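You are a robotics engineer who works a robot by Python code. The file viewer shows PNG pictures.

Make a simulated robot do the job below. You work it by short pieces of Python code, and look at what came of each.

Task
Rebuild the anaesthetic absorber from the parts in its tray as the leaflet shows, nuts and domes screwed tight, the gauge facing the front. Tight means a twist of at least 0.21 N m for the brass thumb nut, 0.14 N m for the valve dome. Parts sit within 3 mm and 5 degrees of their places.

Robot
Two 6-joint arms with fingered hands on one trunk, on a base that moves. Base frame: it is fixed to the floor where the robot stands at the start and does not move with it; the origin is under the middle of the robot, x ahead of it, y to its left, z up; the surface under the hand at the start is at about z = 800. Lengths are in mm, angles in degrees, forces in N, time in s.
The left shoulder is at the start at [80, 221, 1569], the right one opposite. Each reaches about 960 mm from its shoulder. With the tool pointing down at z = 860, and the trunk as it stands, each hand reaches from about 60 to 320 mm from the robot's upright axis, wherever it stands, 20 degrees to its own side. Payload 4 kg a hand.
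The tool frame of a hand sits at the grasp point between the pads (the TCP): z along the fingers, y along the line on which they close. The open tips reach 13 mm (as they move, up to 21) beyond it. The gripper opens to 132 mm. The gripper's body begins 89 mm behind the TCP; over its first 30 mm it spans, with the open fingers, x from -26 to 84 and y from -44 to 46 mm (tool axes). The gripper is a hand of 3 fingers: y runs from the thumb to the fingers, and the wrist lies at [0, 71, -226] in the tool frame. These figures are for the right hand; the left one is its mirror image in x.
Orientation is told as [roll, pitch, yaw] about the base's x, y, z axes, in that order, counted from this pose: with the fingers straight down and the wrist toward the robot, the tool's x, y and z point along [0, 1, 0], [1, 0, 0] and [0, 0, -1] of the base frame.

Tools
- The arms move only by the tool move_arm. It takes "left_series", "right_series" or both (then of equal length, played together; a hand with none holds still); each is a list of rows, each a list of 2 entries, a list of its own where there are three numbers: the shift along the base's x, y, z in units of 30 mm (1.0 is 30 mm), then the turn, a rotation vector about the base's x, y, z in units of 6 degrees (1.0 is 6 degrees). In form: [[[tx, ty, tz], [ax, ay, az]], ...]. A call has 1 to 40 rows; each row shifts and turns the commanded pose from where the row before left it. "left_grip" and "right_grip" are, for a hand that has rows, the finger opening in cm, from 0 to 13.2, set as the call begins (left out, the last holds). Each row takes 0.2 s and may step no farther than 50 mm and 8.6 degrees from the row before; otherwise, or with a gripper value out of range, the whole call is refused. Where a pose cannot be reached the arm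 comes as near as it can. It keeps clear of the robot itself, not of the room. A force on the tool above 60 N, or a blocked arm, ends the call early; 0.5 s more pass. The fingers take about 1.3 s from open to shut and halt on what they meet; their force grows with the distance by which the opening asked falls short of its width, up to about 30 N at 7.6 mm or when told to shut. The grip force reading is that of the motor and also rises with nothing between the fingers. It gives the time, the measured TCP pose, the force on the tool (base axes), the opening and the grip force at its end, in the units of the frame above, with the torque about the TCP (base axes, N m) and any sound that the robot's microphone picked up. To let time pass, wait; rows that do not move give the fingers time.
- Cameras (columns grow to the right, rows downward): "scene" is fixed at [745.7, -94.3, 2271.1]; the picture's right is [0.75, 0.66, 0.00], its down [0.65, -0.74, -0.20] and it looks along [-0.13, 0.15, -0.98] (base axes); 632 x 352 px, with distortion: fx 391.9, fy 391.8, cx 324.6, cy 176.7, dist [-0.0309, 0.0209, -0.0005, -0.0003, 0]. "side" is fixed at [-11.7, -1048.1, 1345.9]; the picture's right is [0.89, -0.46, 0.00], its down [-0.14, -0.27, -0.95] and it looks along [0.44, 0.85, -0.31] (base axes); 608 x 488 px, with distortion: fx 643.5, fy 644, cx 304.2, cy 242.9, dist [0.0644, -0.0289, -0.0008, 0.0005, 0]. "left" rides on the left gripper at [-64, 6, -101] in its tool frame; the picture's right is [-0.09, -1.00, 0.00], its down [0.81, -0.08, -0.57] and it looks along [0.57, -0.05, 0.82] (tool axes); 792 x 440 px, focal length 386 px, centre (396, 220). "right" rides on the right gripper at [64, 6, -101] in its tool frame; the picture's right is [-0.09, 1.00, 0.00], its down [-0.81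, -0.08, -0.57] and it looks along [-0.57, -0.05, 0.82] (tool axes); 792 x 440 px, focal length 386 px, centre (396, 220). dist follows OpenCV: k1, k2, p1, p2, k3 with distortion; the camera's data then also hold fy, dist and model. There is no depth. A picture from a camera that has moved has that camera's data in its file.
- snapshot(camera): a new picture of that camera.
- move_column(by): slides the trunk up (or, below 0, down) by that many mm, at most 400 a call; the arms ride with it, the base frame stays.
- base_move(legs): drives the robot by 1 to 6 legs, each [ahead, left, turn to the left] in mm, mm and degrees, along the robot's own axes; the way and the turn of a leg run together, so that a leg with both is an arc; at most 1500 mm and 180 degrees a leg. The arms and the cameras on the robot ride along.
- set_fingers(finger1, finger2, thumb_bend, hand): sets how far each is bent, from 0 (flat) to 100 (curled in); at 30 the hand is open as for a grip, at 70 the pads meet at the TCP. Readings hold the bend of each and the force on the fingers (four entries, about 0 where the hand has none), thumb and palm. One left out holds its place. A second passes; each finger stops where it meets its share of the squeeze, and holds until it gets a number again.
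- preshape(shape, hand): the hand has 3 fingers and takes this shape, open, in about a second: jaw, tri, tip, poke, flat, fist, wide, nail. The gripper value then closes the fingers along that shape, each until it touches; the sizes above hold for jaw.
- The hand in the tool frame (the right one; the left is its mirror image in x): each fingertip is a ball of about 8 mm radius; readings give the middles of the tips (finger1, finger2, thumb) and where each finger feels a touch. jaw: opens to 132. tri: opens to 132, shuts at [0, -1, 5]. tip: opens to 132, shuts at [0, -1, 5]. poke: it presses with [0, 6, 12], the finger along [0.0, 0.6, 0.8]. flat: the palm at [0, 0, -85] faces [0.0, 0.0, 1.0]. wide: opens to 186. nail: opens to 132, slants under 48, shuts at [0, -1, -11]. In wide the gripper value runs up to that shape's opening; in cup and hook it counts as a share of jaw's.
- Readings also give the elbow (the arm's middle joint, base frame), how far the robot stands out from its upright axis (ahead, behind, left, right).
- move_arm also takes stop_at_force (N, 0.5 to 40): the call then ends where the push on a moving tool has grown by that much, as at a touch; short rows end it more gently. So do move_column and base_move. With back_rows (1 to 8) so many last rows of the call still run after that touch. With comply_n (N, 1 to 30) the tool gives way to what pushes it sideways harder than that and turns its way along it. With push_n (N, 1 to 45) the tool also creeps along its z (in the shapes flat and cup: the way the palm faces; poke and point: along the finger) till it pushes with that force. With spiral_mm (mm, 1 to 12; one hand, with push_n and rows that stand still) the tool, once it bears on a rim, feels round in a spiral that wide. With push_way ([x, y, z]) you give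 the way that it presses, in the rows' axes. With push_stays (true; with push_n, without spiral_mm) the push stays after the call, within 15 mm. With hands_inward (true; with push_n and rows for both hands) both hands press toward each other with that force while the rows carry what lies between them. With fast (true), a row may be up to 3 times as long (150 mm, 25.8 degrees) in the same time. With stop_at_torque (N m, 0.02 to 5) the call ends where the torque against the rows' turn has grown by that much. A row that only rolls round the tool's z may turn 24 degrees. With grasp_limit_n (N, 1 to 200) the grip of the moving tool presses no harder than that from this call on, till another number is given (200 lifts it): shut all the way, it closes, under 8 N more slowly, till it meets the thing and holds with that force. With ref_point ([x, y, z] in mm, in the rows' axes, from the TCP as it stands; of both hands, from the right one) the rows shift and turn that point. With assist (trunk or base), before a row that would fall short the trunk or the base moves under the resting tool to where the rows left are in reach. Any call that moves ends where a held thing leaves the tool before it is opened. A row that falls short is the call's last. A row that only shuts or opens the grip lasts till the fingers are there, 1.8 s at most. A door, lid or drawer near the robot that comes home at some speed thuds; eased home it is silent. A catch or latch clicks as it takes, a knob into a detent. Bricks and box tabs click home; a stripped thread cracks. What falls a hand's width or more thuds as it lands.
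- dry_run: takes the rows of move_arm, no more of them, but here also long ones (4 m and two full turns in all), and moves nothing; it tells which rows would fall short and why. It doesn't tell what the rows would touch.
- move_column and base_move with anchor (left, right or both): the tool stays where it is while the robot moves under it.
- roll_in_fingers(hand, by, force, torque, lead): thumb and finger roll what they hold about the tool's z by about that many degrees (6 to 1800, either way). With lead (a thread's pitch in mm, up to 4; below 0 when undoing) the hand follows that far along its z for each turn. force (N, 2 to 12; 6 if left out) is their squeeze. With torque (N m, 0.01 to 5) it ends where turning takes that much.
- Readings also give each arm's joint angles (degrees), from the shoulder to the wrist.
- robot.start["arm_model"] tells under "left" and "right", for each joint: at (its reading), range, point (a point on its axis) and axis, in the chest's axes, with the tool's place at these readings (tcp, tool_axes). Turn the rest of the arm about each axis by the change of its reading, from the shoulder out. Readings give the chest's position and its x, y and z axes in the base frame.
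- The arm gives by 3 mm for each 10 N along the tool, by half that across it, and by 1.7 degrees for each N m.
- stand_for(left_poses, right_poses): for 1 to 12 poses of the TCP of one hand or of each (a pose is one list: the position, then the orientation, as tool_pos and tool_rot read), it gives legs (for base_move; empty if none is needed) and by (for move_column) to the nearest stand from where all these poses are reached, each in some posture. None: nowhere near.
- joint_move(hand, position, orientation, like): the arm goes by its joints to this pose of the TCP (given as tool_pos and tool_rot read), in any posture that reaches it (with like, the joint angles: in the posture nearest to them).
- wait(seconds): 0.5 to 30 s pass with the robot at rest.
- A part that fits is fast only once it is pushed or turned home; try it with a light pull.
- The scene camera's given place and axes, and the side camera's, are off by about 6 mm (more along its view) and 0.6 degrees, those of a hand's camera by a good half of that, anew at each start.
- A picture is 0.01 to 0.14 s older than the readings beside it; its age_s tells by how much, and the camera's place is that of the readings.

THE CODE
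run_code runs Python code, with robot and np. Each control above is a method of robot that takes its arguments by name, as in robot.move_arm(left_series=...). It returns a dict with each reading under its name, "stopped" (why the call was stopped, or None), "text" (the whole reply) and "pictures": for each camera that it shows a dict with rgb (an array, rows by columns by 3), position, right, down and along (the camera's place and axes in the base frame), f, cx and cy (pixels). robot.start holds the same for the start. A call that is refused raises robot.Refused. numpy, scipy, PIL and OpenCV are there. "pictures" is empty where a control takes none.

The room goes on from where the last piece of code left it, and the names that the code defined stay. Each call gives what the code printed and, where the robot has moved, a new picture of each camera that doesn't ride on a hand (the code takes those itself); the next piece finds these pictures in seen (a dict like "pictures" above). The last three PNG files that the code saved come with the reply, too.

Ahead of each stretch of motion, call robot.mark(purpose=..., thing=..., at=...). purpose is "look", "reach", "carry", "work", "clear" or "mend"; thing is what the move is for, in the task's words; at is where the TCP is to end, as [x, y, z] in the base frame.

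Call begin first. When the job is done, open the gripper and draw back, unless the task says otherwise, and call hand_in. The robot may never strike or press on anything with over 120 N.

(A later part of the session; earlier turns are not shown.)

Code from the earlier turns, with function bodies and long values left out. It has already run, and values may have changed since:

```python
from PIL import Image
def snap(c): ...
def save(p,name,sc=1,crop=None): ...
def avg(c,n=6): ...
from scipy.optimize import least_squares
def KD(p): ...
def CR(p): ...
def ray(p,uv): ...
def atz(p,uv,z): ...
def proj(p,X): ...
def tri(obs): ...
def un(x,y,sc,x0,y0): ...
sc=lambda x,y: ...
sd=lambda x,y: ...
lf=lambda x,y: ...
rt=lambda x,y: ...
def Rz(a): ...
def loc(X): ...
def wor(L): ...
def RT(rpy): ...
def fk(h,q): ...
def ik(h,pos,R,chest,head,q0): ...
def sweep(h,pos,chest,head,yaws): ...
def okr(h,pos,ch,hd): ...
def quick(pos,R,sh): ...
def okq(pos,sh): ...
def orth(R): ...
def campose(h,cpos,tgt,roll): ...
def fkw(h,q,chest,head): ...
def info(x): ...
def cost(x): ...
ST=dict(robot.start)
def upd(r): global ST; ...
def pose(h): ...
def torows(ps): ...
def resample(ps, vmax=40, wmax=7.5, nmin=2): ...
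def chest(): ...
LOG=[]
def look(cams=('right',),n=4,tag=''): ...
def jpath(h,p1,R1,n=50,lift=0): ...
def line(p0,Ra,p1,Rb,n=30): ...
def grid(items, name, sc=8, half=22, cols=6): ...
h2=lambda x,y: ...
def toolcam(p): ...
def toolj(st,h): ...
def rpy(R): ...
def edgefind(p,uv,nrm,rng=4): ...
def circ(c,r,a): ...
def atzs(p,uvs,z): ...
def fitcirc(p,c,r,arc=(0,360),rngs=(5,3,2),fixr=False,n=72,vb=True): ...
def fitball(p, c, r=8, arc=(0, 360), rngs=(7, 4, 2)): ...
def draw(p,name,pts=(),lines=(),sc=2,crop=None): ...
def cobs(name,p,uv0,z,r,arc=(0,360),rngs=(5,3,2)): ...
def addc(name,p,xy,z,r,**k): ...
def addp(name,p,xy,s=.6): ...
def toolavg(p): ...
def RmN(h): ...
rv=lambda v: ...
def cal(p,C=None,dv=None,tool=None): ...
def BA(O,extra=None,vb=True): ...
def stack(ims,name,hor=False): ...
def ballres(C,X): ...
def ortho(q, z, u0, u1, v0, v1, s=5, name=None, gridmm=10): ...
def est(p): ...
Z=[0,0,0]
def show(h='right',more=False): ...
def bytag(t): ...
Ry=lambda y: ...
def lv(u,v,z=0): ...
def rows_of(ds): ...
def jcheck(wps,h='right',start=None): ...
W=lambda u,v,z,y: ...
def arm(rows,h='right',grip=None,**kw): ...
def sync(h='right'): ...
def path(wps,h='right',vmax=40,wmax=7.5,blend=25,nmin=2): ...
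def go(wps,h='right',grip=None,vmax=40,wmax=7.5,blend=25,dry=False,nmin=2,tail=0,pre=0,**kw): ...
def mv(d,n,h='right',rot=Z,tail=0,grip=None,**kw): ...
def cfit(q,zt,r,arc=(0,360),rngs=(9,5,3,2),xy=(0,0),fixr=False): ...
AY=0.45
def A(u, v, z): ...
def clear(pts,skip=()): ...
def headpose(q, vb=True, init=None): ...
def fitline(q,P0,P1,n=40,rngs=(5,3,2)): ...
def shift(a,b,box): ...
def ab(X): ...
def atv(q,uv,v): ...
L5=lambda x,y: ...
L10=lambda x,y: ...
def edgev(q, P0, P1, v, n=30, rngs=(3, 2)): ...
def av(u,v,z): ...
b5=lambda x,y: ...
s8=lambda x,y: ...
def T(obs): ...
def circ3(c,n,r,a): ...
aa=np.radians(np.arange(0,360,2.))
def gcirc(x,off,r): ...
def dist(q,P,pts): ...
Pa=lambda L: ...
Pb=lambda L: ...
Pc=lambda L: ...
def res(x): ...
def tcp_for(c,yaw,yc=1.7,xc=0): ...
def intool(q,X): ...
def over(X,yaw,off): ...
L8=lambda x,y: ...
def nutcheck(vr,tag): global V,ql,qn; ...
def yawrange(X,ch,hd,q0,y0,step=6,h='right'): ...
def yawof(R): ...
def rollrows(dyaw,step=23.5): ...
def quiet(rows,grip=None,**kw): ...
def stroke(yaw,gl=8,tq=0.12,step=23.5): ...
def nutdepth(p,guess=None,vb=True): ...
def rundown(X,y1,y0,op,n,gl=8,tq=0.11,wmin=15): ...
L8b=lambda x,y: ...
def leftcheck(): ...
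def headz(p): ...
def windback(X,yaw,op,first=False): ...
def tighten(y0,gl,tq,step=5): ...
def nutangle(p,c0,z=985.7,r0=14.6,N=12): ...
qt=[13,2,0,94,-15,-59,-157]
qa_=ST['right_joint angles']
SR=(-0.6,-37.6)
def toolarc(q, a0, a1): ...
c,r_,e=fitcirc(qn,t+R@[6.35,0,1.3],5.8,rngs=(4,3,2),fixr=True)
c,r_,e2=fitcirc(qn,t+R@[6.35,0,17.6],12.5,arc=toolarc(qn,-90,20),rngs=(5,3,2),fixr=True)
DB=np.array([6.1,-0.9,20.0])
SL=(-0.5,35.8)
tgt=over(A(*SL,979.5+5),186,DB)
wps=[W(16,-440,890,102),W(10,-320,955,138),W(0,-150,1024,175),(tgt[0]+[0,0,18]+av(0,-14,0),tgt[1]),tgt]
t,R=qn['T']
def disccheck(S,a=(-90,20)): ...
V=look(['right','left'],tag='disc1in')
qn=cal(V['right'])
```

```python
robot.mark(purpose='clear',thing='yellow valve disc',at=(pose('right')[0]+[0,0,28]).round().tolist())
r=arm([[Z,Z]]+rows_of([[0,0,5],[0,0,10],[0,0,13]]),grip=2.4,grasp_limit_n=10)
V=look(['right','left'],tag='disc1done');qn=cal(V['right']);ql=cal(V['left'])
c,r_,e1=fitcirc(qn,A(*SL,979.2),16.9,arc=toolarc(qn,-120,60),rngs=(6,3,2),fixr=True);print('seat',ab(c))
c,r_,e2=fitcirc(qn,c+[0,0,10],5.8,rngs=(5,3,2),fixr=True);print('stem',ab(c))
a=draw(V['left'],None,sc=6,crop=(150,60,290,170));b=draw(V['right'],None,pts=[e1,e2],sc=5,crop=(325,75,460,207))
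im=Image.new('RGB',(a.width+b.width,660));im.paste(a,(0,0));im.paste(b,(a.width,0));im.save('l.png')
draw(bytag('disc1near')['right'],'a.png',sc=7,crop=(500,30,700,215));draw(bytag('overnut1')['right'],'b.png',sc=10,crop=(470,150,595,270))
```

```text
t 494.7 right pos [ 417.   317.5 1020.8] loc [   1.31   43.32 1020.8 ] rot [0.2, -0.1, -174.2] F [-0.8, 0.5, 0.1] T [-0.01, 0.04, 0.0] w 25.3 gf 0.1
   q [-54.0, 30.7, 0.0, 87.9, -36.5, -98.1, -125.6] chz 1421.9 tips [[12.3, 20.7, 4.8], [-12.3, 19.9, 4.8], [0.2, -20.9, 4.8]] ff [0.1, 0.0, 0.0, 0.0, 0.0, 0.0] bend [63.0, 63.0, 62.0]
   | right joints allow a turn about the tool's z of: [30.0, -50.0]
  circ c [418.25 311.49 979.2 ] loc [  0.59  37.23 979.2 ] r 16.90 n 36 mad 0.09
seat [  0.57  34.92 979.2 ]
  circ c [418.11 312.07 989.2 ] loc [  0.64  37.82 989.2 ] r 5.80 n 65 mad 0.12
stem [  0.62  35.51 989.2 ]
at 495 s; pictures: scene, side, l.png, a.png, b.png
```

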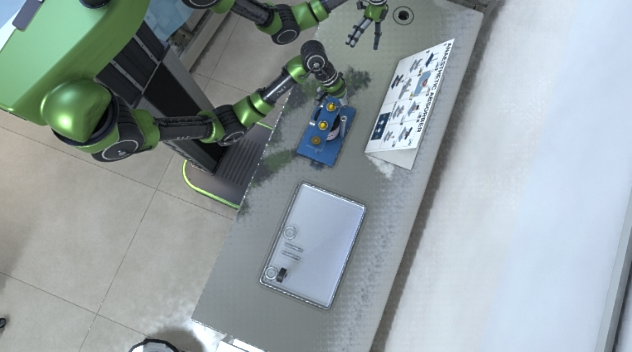

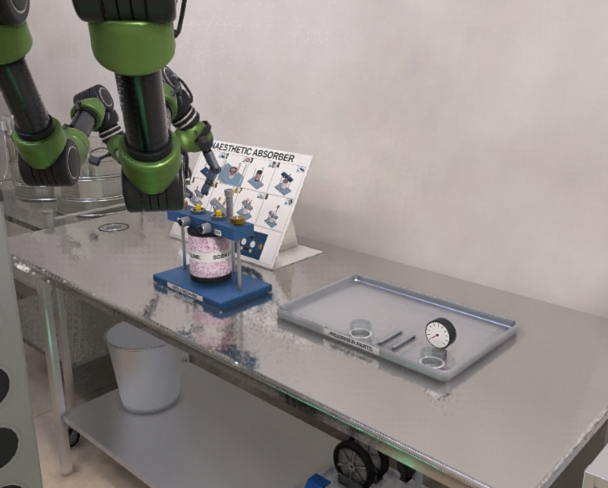

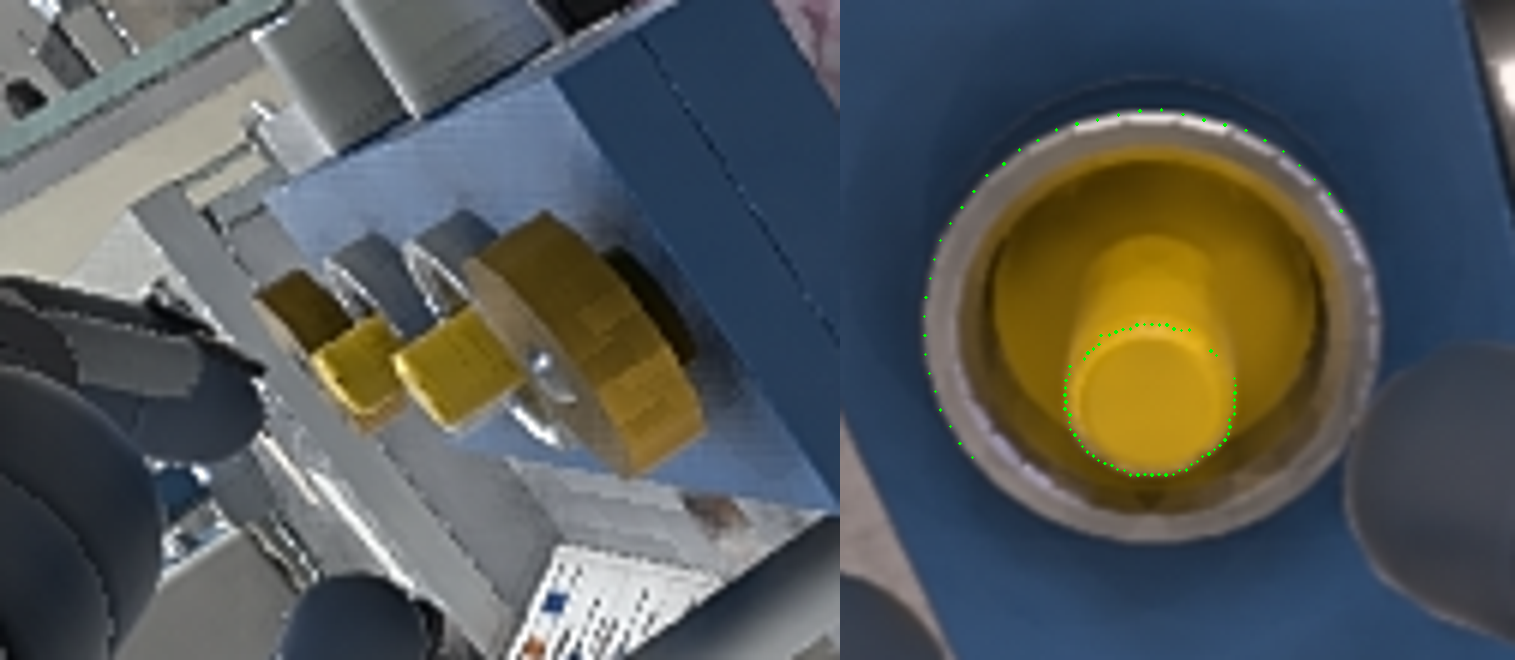

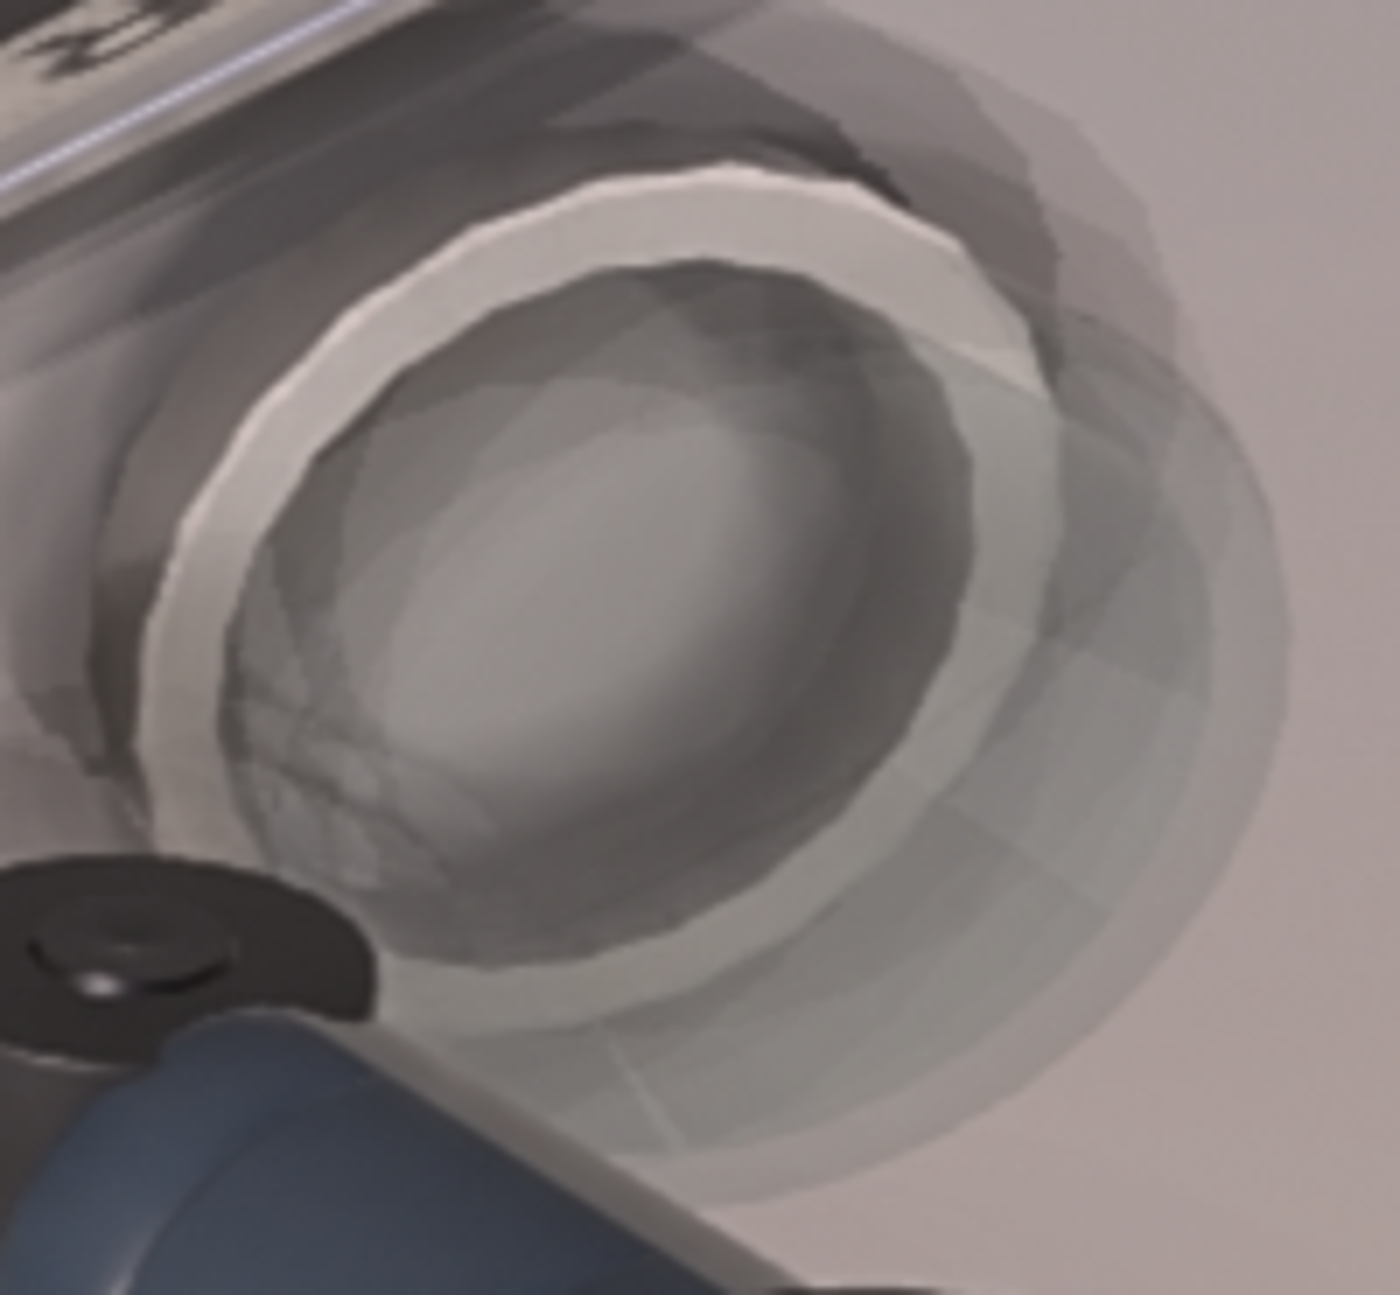

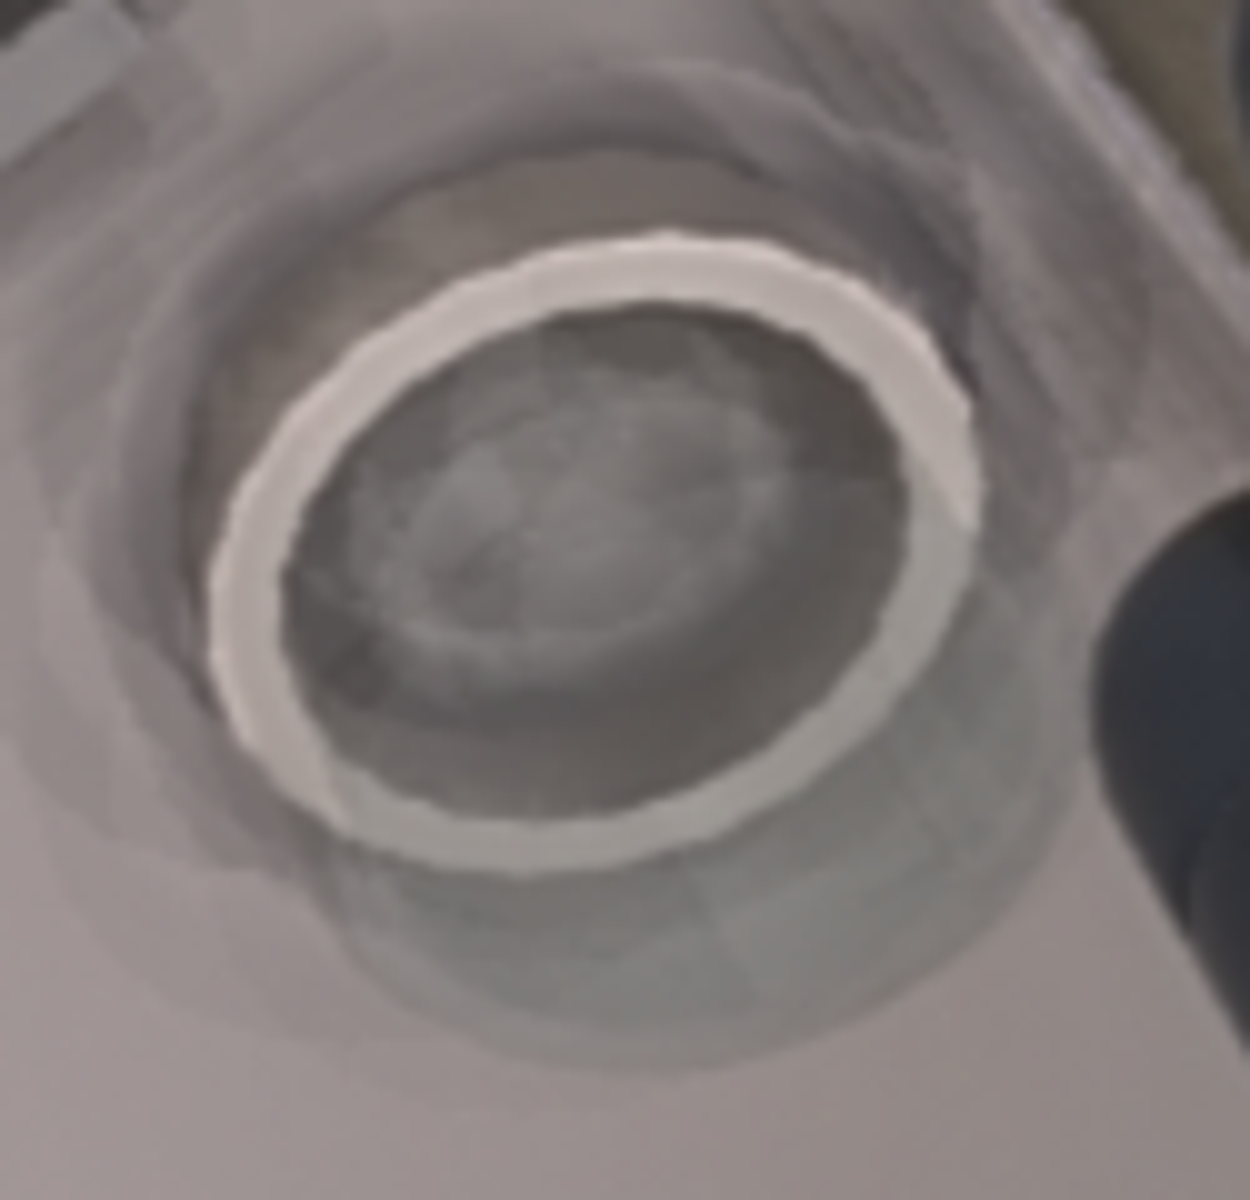

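```python
def ringfit(tags,c0,r0,zs=(812,814,816)):
    for z in zs:
        out=[]
        for tg in tags:
            q=cal((LOG[tg] if isinstance(tg,int) else bytag(tg))['right'])
            c,r_,e=fitcirc(q,wor([*c0,z]),r0,rngs=(4,3,2),vb=False);out.append((*loc(c)[:2].round(1),round(r_,2)))
        print(z,[tuple(float(x) for x in o) for o in out])
ringfit([2,'overnut1','disc1near','disc1down'],(25.5,-419),20.8)
ringfit([2,'overnut1','disc1near','disc1down'],(25.5,-419),17.4)
q1=cal(bytag('disc1near')['right']);q2=cal(bytag('overnut1')['right']);q3=cal(bytag('trayside')['side'])
g1=np.array([un(x,y,7,500,30) for x,y in [(1180,390),(1260,480),(1293,630),(1265,780),(1180,930),(1050,1060),(880,1160),(720,1205)]])
g2=np.array([un(x,y,10,470,150) for x,y in [(1085,720),(1060,830),(980,935),(860,1020),(700,1072),(560,1068),(430,1020)]])
g3=np.array([un(x,y,8,330,300) for x,y in [(165,185),(200,160),(250,152),(300,162),(328,190)]])
def res(x):
    P=circ(wor([25.5,-419,x[0]]),x[1],aa);return np.r_[dist(q1,P,g1),dist(q2,P,g2),dist(q3,P,g3)]
f=least_squares(res,[832,19],diff_step=1e-4);print(f.x,f.fun.round(1))
```

```text
812 [(26.1, -418.2, 19.93), (25.8, -417.7, 19.91), (25.4, -417.8, 20.07), (25.6, -418.7, 20.03)]
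814 [(24.9, -418.5, 21.77), (25.5, -419.1, 19.7), (26.2, -417.4, 21.72), (26.0, -418.4, 21.49)]
816 [(25.9, -418.1, 21.6), (25.9, -418.6, 21.39), (25.1, -418.0, 21.38), (24.7, -419.1, 21.07)]
812 [(23.8, -418.9, 17.78), (24.7, -418.4, 18.79), (25.5, -420.2, 18.33), (26.6, -418.3, 17.29)]
814 [(24.8, -418.5, 17.64), (26.2, -417.0, 17.61), (26.2, -417.4, 17.8), (26.1, -418.4, 17.67)]
816 [(25.9, -418.0, 17.52), (26.0, -418.5, 17.41), (25.1, -418.0, 17.52), (24.8, -419.2, 17.33)]
[834.69  21.31] [0.4 1.2 1.4 1.4 0.7 0.2 1.3 2.7 2.7 0.6 0.3 0.9 1.1 0.3 0.7 0.9 0.7 0.3 0.5 1.5]
at 495 s; pictures: none, as the robot has not moved
```

```python
l=bytag('headrel');ql_=cal(l['left']);qr_=cal(l['right']);L5=lambda x,y:un(x,y,5,110,20)
tv=ab(qr_['T'][0])[1]
for n,xy,dv in [('finger mid',(100,132),22),('finger distal',(340,100),21),('thumb mid',(535,740),11),('thumb distal',(685,645),5)]:
    X=atv(ql_,L5(*xy),tv+dv);print(n,intool(qr_,A(*X)).round(1))
def atx(q,uv,x):
    o,d=ray(q,uv);a=intool(q,o);b=intool(q,o+d)-a;return a+b*(x-a[0])/b[0]
print('right cam b62',atx(qr_,h2(1308,484),23).round(1),atx(qr_,h2(1065,330),21).round(1))
for tg,m,d_,tm in [('nut1near',(1355,492),(1105,328),(207,658)),('overnut1',(1481,517),(1348,324),(125,690)),('disc2grip',(1193,478),(965,335),(335,616))]:
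    q=cal(bytag(tg)['right']);print(tg,bytag(tg)['right']['tips'].round().tolist(),atx(q,h2(*m),23).round(1),atx(q,h2(*d_),21).round(1),atx(q,h2(*tm),12).round(1))
ch,hd=chest()
def best(X,R,c2,seeds):
    o=[]
    for s in seeds:
        q,e=ik('right',X,R,c2,hd,np.array(s,float));q,e=ik('right',X,R,c2,hd,q)
        if e<.3: o.append(q)
    return o[0].round().astype(int)[[0,1,3,4,5,6]].tolist() if o else None
ug=lv(np.cos(np.radians(1)),np.sin(np.radians(1)),0)
for dz in (0,160):
  for y in (199.5,109.5):
    for tl in (-45,-30,-15,0,15,30,45):
        R=rv(ug*tl)@Ry(y);c2=ch+[0,0,dz]
        a=best(wor([64.5,-566.2,860]),R,c2,[qt,[13,2,0,94,-30,-90,-100]]);b=best(A(62,0,1082),R,c2,[qa_,[-45,30,0,80,-40,-100,-80]]);b2=best(A(62,0,1058),R,c2,[qa_,[-45,30,0,80,-40,-100,-80]])
        print(dz,y,tl,a,b,b2)
```

```text
finger mid [-22.   47.5 -42.2]
finger distal [-21.   36.4 -10.3]
thumb mid [-11.  -61.1 -50.3]
thumb distal [ -5.  -63.7 -17.5]
right cam b62 [ 23.   44.8 -46. ] [ 21.   35.6 -13.5]
nut1near [[12.0, 27.0, 5.0], [-12.0, 27.0, 6.0], [-0.0, -28.0, 4.0]] [ 23.   47.6 -47.4] [ 21.   40.  -13.8] [ 12.  -50.6 -46.7]
overnut1 [[12.0, 72.0, 7.0], [-13.0, 72.0, 7.0], [0.0, -74.0, 4.0]] [ 23.   54.3 -51. ] [ 21.   64.9 -17.4] [ 12.  -56.2 -49.9]
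disc2grip [[12.0, 8.0, 5.0], [-11.0, 7.0, 5.0], [1.0, -9.0, 4.0]] [ 23.   36.7 -44.3] [ 21.   24.3 -12.8] [ 12.  -40.6 -42.5]
0 199.5 -45 None [-55, 51, 49, -58, -99, -154] [-55, 51, 45, -57, -96, -151]
0 199.5 -30 None [-52, 45, 67, -48, -99, -154] [-52, 44, 65, -48, -96, -151]
0 199.5 -15 None [-49, 40, 81, -38, -98, -151] [-49, 38, 79, -37, -95, -149]
0 199.5 0 None [-45, 34, 92, -26, -95, -146] [-45, 33, 91, -26, -92, -145]
0 199.5 15 None [-40, 29, 101, -14, -89, -141] [-40, 27, 99, -14, -86, -140]
0 199.5 30 None [-35, 23, 106, -2, -81, -136] [-35, 21, 104, -2, -77, -136]
0 199.5 45 None [-30, 17, 108, 11, -69, -133] [-30, 15, 106, 11, -65, -134]
0 109.5 -45 [-3, 14, 66, -85, -91, -80] None None
0 109.5 -30 [2, 12, 77, -70, -87, -90] None None
0 109.5 -15 [8, 12, 83, -54, -86, -100] None None
0 109.5 0 [14, 14, 85, -38, -87, -108] None None
0 109.5 15 [21, 17, 82, -23, -90, -114] None None
0 109.5 30 [27, 22, 75, -9, -92, -119] None None
0 109.5 45 [33, 28, 62, 4, -93, -124] None None
160 199.5 -45 [4, 11, 49, -75, -29, -144] None None
160 199.5 -30 None [-52, 43, 44, -48, -82, -135] [-52, 45, 36, -49, -78, -131]
160 199.5 -15 None [-49, 33, 64, -38, -79, -137] [-49, 33, 60, -39, -76, -134]
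160 199.5 0 None [-45, 26, 78, -27, -74, -136] [-45, 26, 74, -28, -71, -134]
160 199.5 15 None [-40, 20, 86, -15, -66, -135] [-40, 19, 83, -16, -63, -134]
160 199.5 30 None [-35, 14, 90, -2, -56, -135] [-35, 14, 87, -2, -52, -135]
160 199.5 45 None [-30, 10, 90, 14, -44, -139] [-30, 10, 86, 15, -40, -141]
160 109.5 -45 None None None
160 109.5 -30 None None None
160 109.5 -15 [8, 21, 41, -61, -68, -72] None None
160 109.5 0 [14, 21, 48, -44, -64, -87] None [-45, 48, 35, -30, -110, -50]
160 109.5 15 [21, 24, 44, -27, -61, -101] [-41, 37, 61, -21, -113, -56] [-41, 37, 57, -20, -110, -55]
160 109.5 30 [27, 34, 26, -11, -56, -113] [-36, 30, 72, -8, -108, -58] [-36, 30, 69, -8, -104, -57]
160 109.5 45 None [-31, 24, 78, 5, -100, -60] [-31, 24, 74, 4, -96, -60]
at 495 s; pictures: none, as the robot has not moved
```

```python
import inspect
names='look go mv arm jcheck yawrange best tcp_for over rollrows quiet windback stroke rundown tighten sync upd show W A av Ry rows_of fitcirc toolarc intool save draw chest pose cal proj atz circ gcirc yawof ortho'.split()
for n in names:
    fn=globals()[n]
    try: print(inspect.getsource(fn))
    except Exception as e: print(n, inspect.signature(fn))
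print([k for k in ST.keys()])
```

```text
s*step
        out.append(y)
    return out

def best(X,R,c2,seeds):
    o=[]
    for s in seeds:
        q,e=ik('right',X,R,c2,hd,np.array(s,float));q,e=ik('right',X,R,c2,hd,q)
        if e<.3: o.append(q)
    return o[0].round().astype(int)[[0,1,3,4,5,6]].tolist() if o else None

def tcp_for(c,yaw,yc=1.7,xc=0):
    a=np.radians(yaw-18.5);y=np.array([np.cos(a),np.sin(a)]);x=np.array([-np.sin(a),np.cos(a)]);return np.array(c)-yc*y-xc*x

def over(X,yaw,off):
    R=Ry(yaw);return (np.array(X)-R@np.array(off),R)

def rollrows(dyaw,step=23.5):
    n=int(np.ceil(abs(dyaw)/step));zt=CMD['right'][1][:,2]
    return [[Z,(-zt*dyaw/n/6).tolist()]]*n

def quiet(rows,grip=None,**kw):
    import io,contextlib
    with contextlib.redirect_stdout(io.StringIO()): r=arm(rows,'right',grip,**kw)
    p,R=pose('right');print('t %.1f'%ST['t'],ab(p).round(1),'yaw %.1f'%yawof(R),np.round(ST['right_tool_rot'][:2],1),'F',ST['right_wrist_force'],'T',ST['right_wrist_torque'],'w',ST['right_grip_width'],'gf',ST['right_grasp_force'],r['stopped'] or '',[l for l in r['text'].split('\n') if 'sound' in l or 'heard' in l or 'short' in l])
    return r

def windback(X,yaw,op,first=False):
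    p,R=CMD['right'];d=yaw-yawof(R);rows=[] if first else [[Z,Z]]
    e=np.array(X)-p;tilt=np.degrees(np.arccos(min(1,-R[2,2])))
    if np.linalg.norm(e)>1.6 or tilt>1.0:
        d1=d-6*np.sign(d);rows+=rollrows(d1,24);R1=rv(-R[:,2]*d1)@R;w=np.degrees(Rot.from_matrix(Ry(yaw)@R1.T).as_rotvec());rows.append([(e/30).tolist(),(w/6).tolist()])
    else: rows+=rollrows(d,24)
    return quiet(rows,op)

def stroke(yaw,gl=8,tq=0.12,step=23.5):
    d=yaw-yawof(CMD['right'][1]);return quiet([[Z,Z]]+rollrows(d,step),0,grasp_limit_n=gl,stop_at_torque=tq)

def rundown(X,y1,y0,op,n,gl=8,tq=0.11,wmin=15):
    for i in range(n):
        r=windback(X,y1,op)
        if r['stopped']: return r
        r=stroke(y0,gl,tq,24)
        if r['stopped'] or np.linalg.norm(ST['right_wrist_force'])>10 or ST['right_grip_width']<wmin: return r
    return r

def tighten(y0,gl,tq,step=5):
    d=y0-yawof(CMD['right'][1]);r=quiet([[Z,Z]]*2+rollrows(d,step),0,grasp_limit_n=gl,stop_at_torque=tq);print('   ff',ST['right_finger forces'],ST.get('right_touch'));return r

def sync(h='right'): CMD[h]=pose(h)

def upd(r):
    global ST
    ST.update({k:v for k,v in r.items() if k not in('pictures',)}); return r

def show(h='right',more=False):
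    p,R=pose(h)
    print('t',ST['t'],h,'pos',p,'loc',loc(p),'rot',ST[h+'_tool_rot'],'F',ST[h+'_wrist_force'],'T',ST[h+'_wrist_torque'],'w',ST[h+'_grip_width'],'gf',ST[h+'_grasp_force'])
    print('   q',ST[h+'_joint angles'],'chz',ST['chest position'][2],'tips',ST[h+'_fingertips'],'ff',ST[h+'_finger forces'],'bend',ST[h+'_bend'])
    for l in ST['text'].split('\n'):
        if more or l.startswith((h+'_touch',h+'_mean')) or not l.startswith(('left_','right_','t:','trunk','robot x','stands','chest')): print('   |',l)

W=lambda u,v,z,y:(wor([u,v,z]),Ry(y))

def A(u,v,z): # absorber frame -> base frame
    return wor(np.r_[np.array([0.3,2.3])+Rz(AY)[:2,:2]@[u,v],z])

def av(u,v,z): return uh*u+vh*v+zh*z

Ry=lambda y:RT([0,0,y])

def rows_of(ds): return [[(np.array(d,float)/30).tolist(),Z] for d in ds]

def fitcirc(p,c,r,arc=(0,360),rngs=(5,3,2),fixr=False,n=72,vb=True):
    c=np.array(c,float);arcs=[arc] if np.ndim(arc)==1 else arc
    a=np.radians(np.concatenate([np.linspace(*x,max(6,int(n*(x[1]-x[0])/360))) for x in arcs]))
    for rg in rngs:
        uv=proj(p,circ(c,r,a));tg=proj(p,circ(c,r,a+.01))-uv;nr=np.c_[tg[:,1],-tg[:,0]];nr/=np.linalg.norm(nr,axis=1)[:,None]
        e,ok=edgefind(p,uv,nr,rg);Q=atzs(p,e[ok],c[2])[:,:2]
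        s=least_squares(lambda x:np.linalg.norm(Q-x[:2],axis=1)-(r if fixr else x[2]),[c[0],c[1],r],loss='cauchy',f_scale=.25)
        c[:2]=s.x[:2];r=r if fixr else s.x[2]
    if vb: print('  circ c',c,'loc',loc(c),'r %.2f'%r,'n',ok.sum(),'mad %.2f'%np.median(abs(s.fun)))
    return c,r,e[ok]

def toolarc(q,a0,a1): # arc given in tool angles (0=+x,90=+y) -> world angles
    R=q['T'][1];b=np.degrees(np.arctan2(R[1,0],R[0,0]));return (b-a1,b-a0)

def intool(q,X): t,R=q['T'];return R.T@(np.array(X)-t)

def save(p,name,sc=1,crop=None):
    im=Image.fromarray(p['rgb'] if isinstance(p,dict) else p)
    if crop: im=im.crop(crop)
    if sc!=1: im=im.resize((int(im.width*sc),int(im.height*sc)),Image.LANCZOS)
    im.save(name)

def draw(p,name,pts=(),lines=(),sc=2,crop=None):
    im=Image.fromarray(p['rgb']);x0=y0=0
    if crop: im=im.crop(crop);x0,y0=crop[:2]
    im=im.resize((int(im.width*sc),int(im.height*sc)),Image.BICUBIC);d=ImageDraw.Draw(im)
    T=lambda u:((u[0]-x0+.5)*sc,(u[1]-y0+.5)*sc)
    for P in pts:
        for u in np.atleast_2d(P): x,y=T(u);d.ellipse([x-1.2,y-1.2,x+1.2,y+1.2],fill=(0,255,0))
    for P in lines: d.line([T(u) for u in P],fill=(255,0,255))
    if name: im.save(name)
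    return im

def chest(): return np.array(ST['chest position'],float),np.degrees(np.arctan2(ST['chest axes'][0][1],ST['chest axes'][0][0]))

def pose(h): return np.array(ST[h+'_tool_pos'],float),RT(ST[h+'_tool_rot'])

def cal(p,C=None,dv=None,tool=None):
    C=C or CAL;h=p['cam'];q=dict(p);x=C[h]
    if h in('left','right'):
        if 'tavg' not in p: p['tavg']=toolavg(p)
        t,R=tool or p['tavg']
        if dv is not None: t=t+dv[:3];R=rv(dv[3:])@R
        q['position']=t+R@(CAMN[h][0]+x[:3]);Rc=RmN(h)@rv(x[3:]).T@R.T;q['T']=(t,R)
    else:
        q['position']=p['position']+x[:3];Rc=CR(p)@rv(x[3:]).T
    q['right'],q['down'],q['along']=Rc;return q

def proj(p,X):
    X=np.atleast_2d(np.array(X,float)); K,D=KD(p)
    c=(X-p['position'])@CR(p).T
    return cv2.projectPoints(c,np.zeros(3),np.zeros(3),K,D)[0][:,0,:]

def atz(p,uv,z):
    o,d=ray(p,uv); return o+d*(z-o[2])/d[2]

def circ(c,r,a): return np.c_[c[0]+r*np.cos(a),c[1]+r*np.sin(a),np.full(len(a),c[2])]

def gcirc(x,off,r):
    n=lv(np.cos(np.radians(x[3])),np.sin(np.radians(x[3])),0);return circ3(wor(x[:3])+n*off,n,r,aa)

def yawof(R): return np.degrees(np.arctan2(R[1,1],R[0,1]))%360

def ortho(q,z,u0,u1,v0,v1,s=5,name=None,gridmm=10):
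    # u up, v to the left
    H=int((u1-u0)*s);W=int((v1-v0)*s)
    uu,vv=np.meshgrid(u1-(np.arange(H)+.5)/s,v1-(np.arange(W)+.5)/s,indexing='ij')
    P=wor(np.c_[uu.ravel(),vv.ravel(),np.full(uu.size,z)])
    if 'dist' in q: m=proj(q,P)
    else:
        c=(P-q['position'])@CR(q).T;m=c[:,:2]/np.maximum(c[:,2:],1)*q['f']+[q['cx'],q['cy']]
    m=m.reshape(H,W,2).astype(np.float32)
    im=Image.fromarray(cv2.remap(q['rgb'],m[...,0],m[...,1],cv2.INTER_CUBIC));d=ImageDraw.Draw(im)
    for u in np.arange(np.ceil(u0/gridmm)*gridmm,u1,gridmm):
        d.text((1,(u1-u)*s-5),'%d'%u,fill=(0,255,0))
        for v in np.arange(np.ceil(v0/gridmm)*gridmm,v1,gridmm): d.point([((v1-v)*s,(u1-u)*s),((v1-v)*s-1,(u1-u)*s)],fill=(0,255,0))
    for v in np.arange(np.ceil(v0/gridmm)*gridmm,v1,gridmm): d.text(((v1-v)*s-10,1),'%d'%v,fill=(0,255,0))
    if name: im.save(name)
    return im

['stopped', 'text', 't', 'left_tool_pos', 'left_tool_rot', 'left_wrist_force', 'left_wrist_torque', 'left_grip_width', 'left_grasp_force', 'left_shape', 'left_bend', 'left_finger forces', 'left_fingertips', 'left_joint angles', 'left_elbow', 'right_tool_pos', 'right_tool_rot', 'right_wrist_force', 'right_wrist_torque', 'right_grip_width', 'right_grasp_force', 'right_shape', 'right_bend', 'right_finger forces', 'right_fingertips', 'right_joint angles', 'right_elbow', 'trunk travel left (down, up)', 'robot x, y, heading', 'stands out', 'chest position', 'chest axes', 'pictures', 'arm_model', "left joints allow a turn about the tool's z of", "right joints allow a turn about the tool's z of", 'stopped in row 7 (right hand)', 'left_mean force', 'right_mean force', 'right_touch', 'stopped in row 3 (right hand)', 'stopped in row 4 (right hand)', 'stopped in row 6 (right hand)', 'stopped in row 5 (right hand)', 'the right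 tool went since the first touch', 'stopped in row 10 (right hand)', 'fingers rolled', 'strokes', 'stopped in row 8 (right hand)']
at 495 s; pictures: none, as the robot has not moved
```

```python
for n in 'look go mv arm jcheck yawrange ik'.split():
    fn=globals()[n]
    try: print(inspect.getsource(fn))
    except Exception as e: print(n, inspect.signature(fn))
show()
print(SR,SL,loc(SR),loc(SL),hd,AY)
```

```text
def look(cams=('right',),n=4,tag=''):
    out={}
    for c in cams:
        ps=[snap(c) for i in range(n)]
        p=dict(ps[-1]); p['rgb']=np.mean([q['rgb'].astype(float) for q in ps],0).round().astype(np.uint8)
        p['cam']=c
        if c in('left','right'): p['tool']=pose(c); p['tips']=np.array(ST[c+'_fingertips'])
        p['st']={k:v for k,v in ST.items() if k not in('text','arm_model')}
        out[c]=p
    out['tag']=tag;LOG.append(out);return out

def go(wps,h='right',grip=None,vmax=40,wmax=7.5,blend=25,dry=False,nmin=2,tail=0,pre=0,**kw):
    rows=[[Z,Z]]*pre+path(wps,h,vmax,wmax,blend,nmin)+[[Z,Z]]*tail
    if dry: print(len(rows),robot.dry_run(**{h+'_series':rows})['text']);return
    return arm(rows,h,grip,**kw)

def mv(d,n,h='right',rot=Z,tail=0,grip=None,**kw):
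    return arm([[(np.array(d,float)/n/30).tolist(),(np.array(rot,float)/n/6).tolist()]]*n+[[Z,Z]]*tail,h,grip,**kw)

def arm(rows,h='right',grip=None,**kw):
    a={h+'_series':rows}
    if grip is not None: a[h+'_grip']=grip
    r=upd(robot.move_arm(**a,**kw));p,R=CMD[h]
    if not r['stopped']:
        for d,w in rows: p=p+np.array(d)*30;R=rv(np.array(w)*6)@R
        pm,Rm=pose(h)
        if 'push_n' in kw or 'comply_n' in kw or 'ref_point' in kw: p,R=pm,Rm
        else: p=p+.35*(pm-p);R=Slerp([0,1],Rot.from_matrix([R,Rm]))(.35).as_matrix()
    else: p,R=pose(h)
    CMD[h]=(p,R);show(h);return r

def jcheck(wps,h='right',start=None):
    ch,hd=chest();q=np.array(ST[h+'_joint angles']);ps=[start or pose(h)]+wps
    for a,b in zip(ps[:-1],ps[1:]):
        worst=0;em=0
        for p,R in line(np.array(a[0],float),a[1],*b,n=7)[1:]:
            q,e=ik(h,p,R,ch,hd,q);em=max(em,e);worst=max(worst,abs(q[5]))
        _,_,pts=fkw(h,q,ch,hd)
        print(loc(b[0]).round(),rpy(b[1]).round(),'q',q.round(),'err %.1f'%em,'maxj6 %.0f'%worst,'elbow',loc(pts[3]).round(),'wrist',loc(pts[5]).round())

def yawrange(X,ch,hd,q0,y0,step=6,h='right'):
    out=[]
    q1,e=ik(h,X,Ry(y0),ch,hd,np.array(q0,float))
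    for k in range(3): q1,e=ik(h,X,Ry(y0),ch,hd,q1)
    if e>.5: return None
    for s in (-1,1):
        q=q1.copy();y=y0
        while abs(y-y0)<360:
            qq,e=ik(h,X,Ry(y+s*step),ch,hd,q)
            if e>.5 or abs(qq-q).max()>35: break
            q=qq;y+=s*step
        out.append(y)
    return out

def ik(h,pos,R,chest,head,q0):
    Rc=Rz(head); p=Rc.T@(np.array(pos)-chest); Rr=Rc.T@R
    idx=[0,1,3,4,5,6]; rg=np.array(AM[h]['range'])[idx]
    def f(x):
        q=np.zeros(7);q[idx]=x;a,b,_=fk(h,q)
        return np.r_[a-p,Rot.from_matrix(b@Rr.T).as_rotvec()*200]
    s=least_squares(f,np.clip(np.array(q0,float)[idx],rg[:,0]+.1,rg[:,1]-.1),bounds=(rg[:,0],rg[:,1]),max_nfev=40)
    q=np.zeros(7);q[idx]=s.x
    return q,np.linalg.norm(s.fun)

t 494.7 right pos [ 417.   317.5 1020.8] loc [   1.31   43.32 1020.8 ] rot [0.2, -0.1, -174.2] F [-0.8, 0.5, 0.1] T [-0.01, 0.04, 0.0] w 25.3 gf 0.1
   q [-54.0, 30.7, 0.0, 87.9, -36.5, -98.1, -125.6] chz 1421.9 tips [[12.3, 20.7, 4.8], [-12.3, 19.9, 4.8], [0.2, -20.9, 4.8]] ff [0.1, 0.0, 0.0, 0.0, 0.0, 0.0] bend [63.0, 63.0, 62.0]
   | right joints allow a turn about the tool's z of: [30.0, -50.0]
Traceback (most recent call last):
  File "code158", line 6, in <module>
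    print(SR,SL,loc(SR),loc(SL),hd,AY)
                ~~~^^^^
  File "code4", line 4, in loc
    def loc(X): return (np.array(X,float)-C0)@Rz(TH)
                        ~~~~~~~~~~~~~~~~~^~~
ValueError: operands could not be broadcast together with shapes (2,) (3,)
at 495 s; pictures: none, as the robot has not moved
```

```python
print(SR,SL,hd,AY,chest(),ST['trunk travel left (down, up)'])
o=look(('right','left','scene','side'),4,'ctx')
save(o['right'],'a.png',1.5);save(o['left'],'b.png',1.5)
im=Image.new('RGB',(1264+608*1,704));im.paste(Image.fromarray(o['scene']['rgb']).resize((1264,704),Image.LANCZOS),(0,0));im.paste(Image.fromarray(o['side']['rgb']),(1264,0));im.save('c.png')
print([l['tag'] for l in LOG])
```

```text
(-0.6, -37.6) (-0.5, 35.8) 18.19215619437892 0.45 (array([  34.9,  -19.4, 1421.9]), np.float64(18.19215619437892)) [-674.0, 166.0]
['fixed1', 'fixed1', 'afterbase', 'overring', 'overring2', 'ringnear', 'ringdown', 'ringheld', 'nailopen', 'nail2', 'nail48', 'naildown', 'naildown2', 'jaw2', 'jaw2down', 'jaw2closed', 'ringheld', 'jaw3closed', 'ringheld2', 'flat', 'flat', 'back', 'naildown3', 'naildown4', 'nailclosed', 'ringheld3', 'ringover', 'ringover2', 'ringset', 'ringset', 'ringdone', 'overcan', 'canpre', 'cangrip', 'canheld', 'canover', 'canset', 'candone', 'overhead', 'headgrip', 'headheld', 'headover', 'headin', 'headin2', 'headin3', 'headin4', 'headin5', 'headin6', 'h_stuck2', 'h_stuck3', 'h_stuck_side', 'headin7', 'headrel', 'trayside', 'overnut1', 'nut1near', 'nut1down', 'nut1grip', 'nut1held', 'nut1moved', 'nut1down2', 'nut1grip2', 'nut1held2', 'nut1over', 'nut1over2', 'nut1on', 'nut1r1', 'nut1r2', 'nut1r3', 'nut1r4', 'nut1r5', 'nut1r6', 'nut1r7', 'nut2near', 'nut2down', 'nut2grip', 'nut2held', 'nut2over', 'nut2on', 'nut2r1', 'nut2r2', 'nut2r3',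 'nut2r3', 'nut2r3', 'nut2r3', 'nut2r4', 'nut2r4', 'nut2r4', 'nut2r4', 'nut2r5', 'nut1again', 'nut1t1', 'nut1t2', 'disc2near', 'disc2down', 'disc2grip', 'disc2over', 'disc2in', 'disc2in2', 'disc2rel', 'disc2hang', 'disc2over2', 'disc2in3', 'disc2free', 'disc2done', 'disc1near', 'disc1down', 'disc1grip', 'disc1held', 'disc1over', 'disc1in', 'disc1done', 'ctx']
at 495 s; pictures: a.png, b.png, c.png
```

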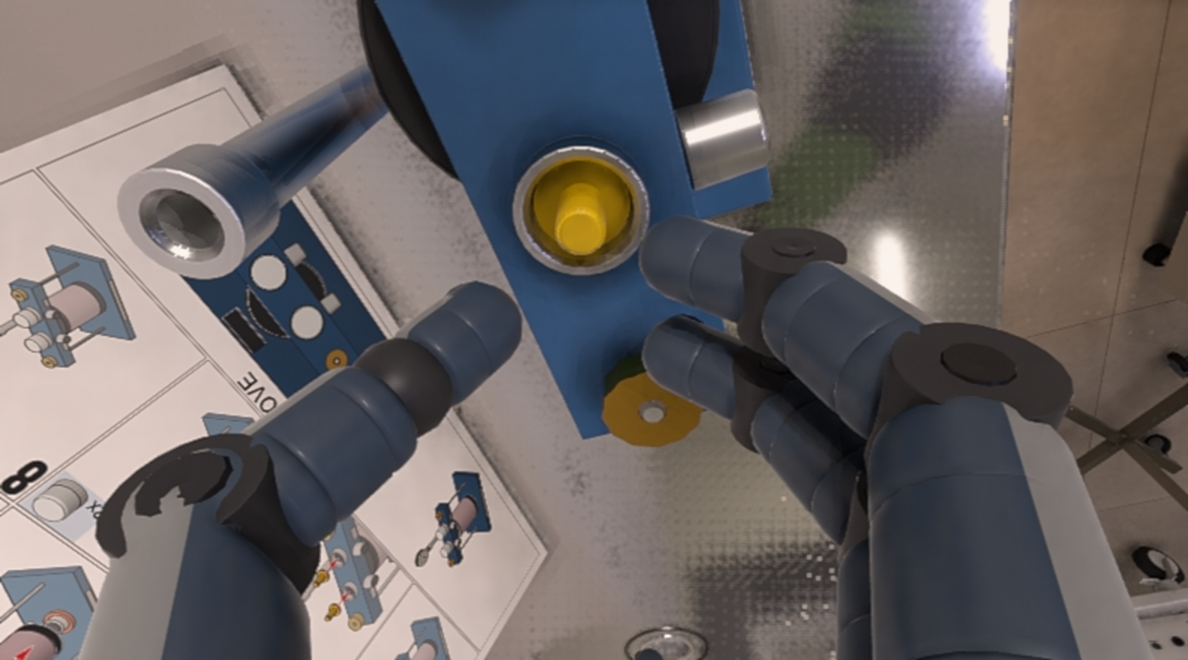

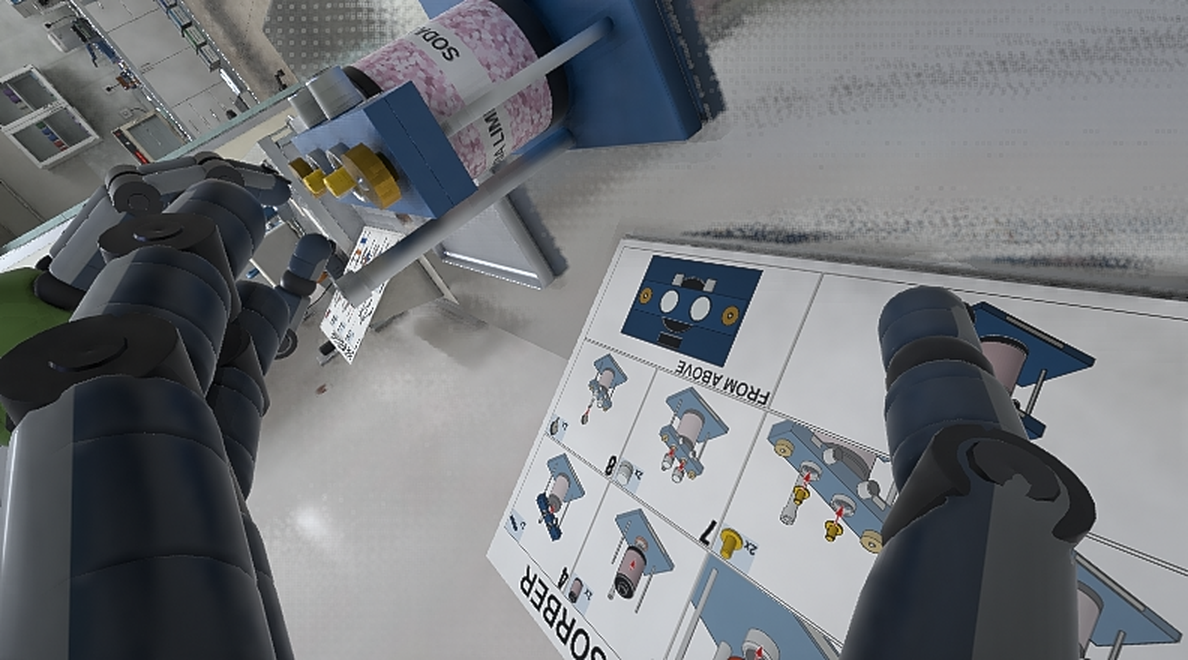

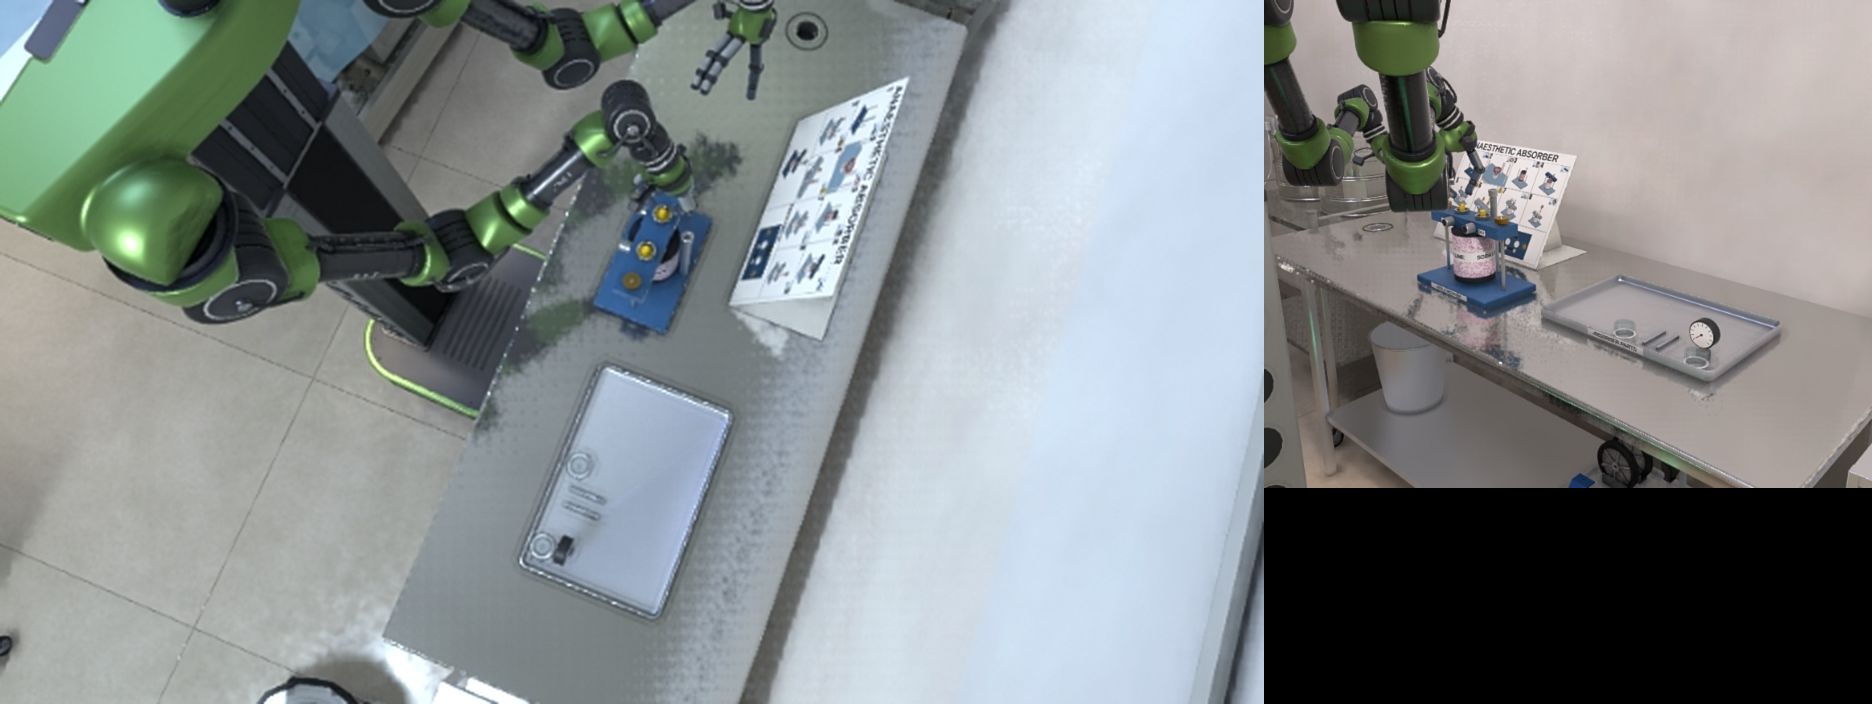

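```python
for l in LOG:
    if l['tag'] in('nut2r3','nut2r4','nut2r5','nut1again','nut1t1','nut1t2','nut1r6','nut1r7'):
        c=[k for k in l if k!='tag'][0];s=l[c]['st']
        print(l['tag'],c,s['t'],ab(np.array(s['right_tool_pos'])).round(1),s['right_tool_rot'],s['right_wrist_torque'],s['right_wrist_force'],s['right_grip_width'],s['right_grasp_force'],s['stopped'])
```

```text
nut1r6 right 332.9 [  -1.1 -100.   985. ] [-0.1, 0.9, 151.3] [-0.01, 0.06, 0.02] [1.1, 0.3, -1.1] 22.3 6.1 None
nut1r7 right 343.2 [ -0.3 -98.8 983.9] [-1.1, 0.9, -137.4] [0.01, 0.01, -0.05] [-1.7, 1.3, -0.2] 22.9 7.4 None
nut2r3 left 417.5 [  0.1  99.8 986.4] [1.6, -0.7, 140.0] [0.01, -0.02, 0.01] [2.7, 0.5, 0.2] 19.3 8.0 None
nut2r3 left 422.5 [  0.2  98.9 986. ] [1.2, -2.2, 139.8] [0.0, 0.02, 0.04] [2.1, 1.6, -0.2] 20.9 6.2 None
nut2r3 left 427.6 [  0.1  98.6 986.7] [-0.6, -3.2, 140.0] [-0.06, -0.05, 0.03] [3.3, -1.4, 0.2] 21.4 8.5 None
nut2r3 right 427.6 [  0.1  98.6 986.7] [-0.6, -3.2, 140.0] [-0.06, -0.05, 0.03] [3.3, -1.4, 0.2] 21.4 8.5 None
nut2r4 left 433.2 [ -0.1  98.5 986.4] [0.0, 0.1, 140.1] [0.01, 0.02, 0.01] [0.6, 1.4, -0.3] 22.1 7.4 None
nut2r4 left 437.7 [ -0.9  99.5 985.3] [-0.1, 0.5, 140.3] [-0.01, 0.0, 0.06] [2.9, -1.5, 0.0] 21.9 8.1 None
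nut2r4 left 442.8 [ -0.3 100.1 983.8] [-0.3, 0.2, 142.6] [0.05, 0.04, 0.05] [2.4, 1.3, -0.1] 22.2 7.9 stopped in row 5 (right hand): the torque grew by the amount asked; the commanded pose is now the measured one
nut2r4 right 442.8 [ -0.3 100.1 983.8] [-0.3, 0.2, 142.6] [0.05, 0.04, 0.05] [2.4, 1.3, -0.1] 22.2 7.9 stopped in row 5 (right hand): the torque grew by the amount asked; the commanded pose is now the measured one
nut2r5 right 447.4 [ -2.3 102.1 985.9] [-0.2, -0.5, -140.1] [-0.02, 0.01, 0.07] [-2.9, 5.4, 0.3] 22.7 20.1 stopped in row 7 (right hand): the torque grew by the amount asked; the commanded pose is now the measured one
nut1again right 452.4 [   1.5 -101.  1003.3] [0.2, 0.0, -137.9] [-0.04, 0.02, 0.0] [-0.3, -0.4, 0.4] 35.7 0.1 None
nut1t1 right 457.2 [  -0.7 -103.6  985. ] [0.2, 0.3, -176.2] [0.01, 0.03, 0.17] [2.3, -1.6, 0.0] 21.7 20.3 stopped in row 8 (right hand): the torque grew by the amount asked; the commanded pose is now the measured one
nut1t2 right 458.2 [  -0.9 -103.9  984.8] [0.1, 0.5, 177.2] [0.0, 0.02, 0.32] [0.4, -3.1, 0.2] 21.8 20.0 None
at 495 s; pictures: none, as the robot has not moved
```

```python
X=A(-0.4,99.6,985.6)
wps=[(A(-0.4,99.6,1012),Ry(192)),(X,Ry(192))]
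jcheck(wps)
robot.mark(purpose='reach',thing='left brass thumb nut',at=X.tolist())
r=go(wps,grip=3.6,vmax=22,blend=14,tail=1)
print(ab(pose('right')[0]))
o=look(('right','left'),3,'nut2chk');save(o['right'],'a.png',1.5)
```

```text
[  -1.  102. 1012.] [   0.    0. -168.] q [ -57.   36.    0.   76.  -35.  -91. -124.] err 0.0 maxj6 96 elbow [-254. -166. 1143.] wrist [ -71.  110. 1238.]
[ -1. 102. 986.] [   0.    0. -168.] q [ -57.   35.    0.   73.  -35.  -88. -122.] err 0.0 maxj6 91 elbow [-257. -170. 1138.] wrist [ -71.  110. 1211.]
t 496.3 right pos [396.1 374.1 984.8] loc [ -0.55 103.63 984.8 ] rot [0.1, -0.2, -168.3] F [0.7, 0.0, 1.1] T [0.02, -0.05, 0.0] w 36.5 gf 0.1
   q [-57.2, 35.4, 0.0, 73.5, -35.0, -88.7, -122.0] chz 1421.9 tips [[12.3, 25.6, 4.2], [-11.7, 26.3, 4.2], [0.1, -27.4, 4.9]] ff [0.1, 0.0, 0.0, 0.1, 0.1, 0.0] bend [59.0, 59.0, 59.0]
   | right joints allow a turn about the tool's z of: [50.0, -50.0]
[ -0.05 101.33 984.8 ]
at 496 s; pictures: scene, side, a.png
```

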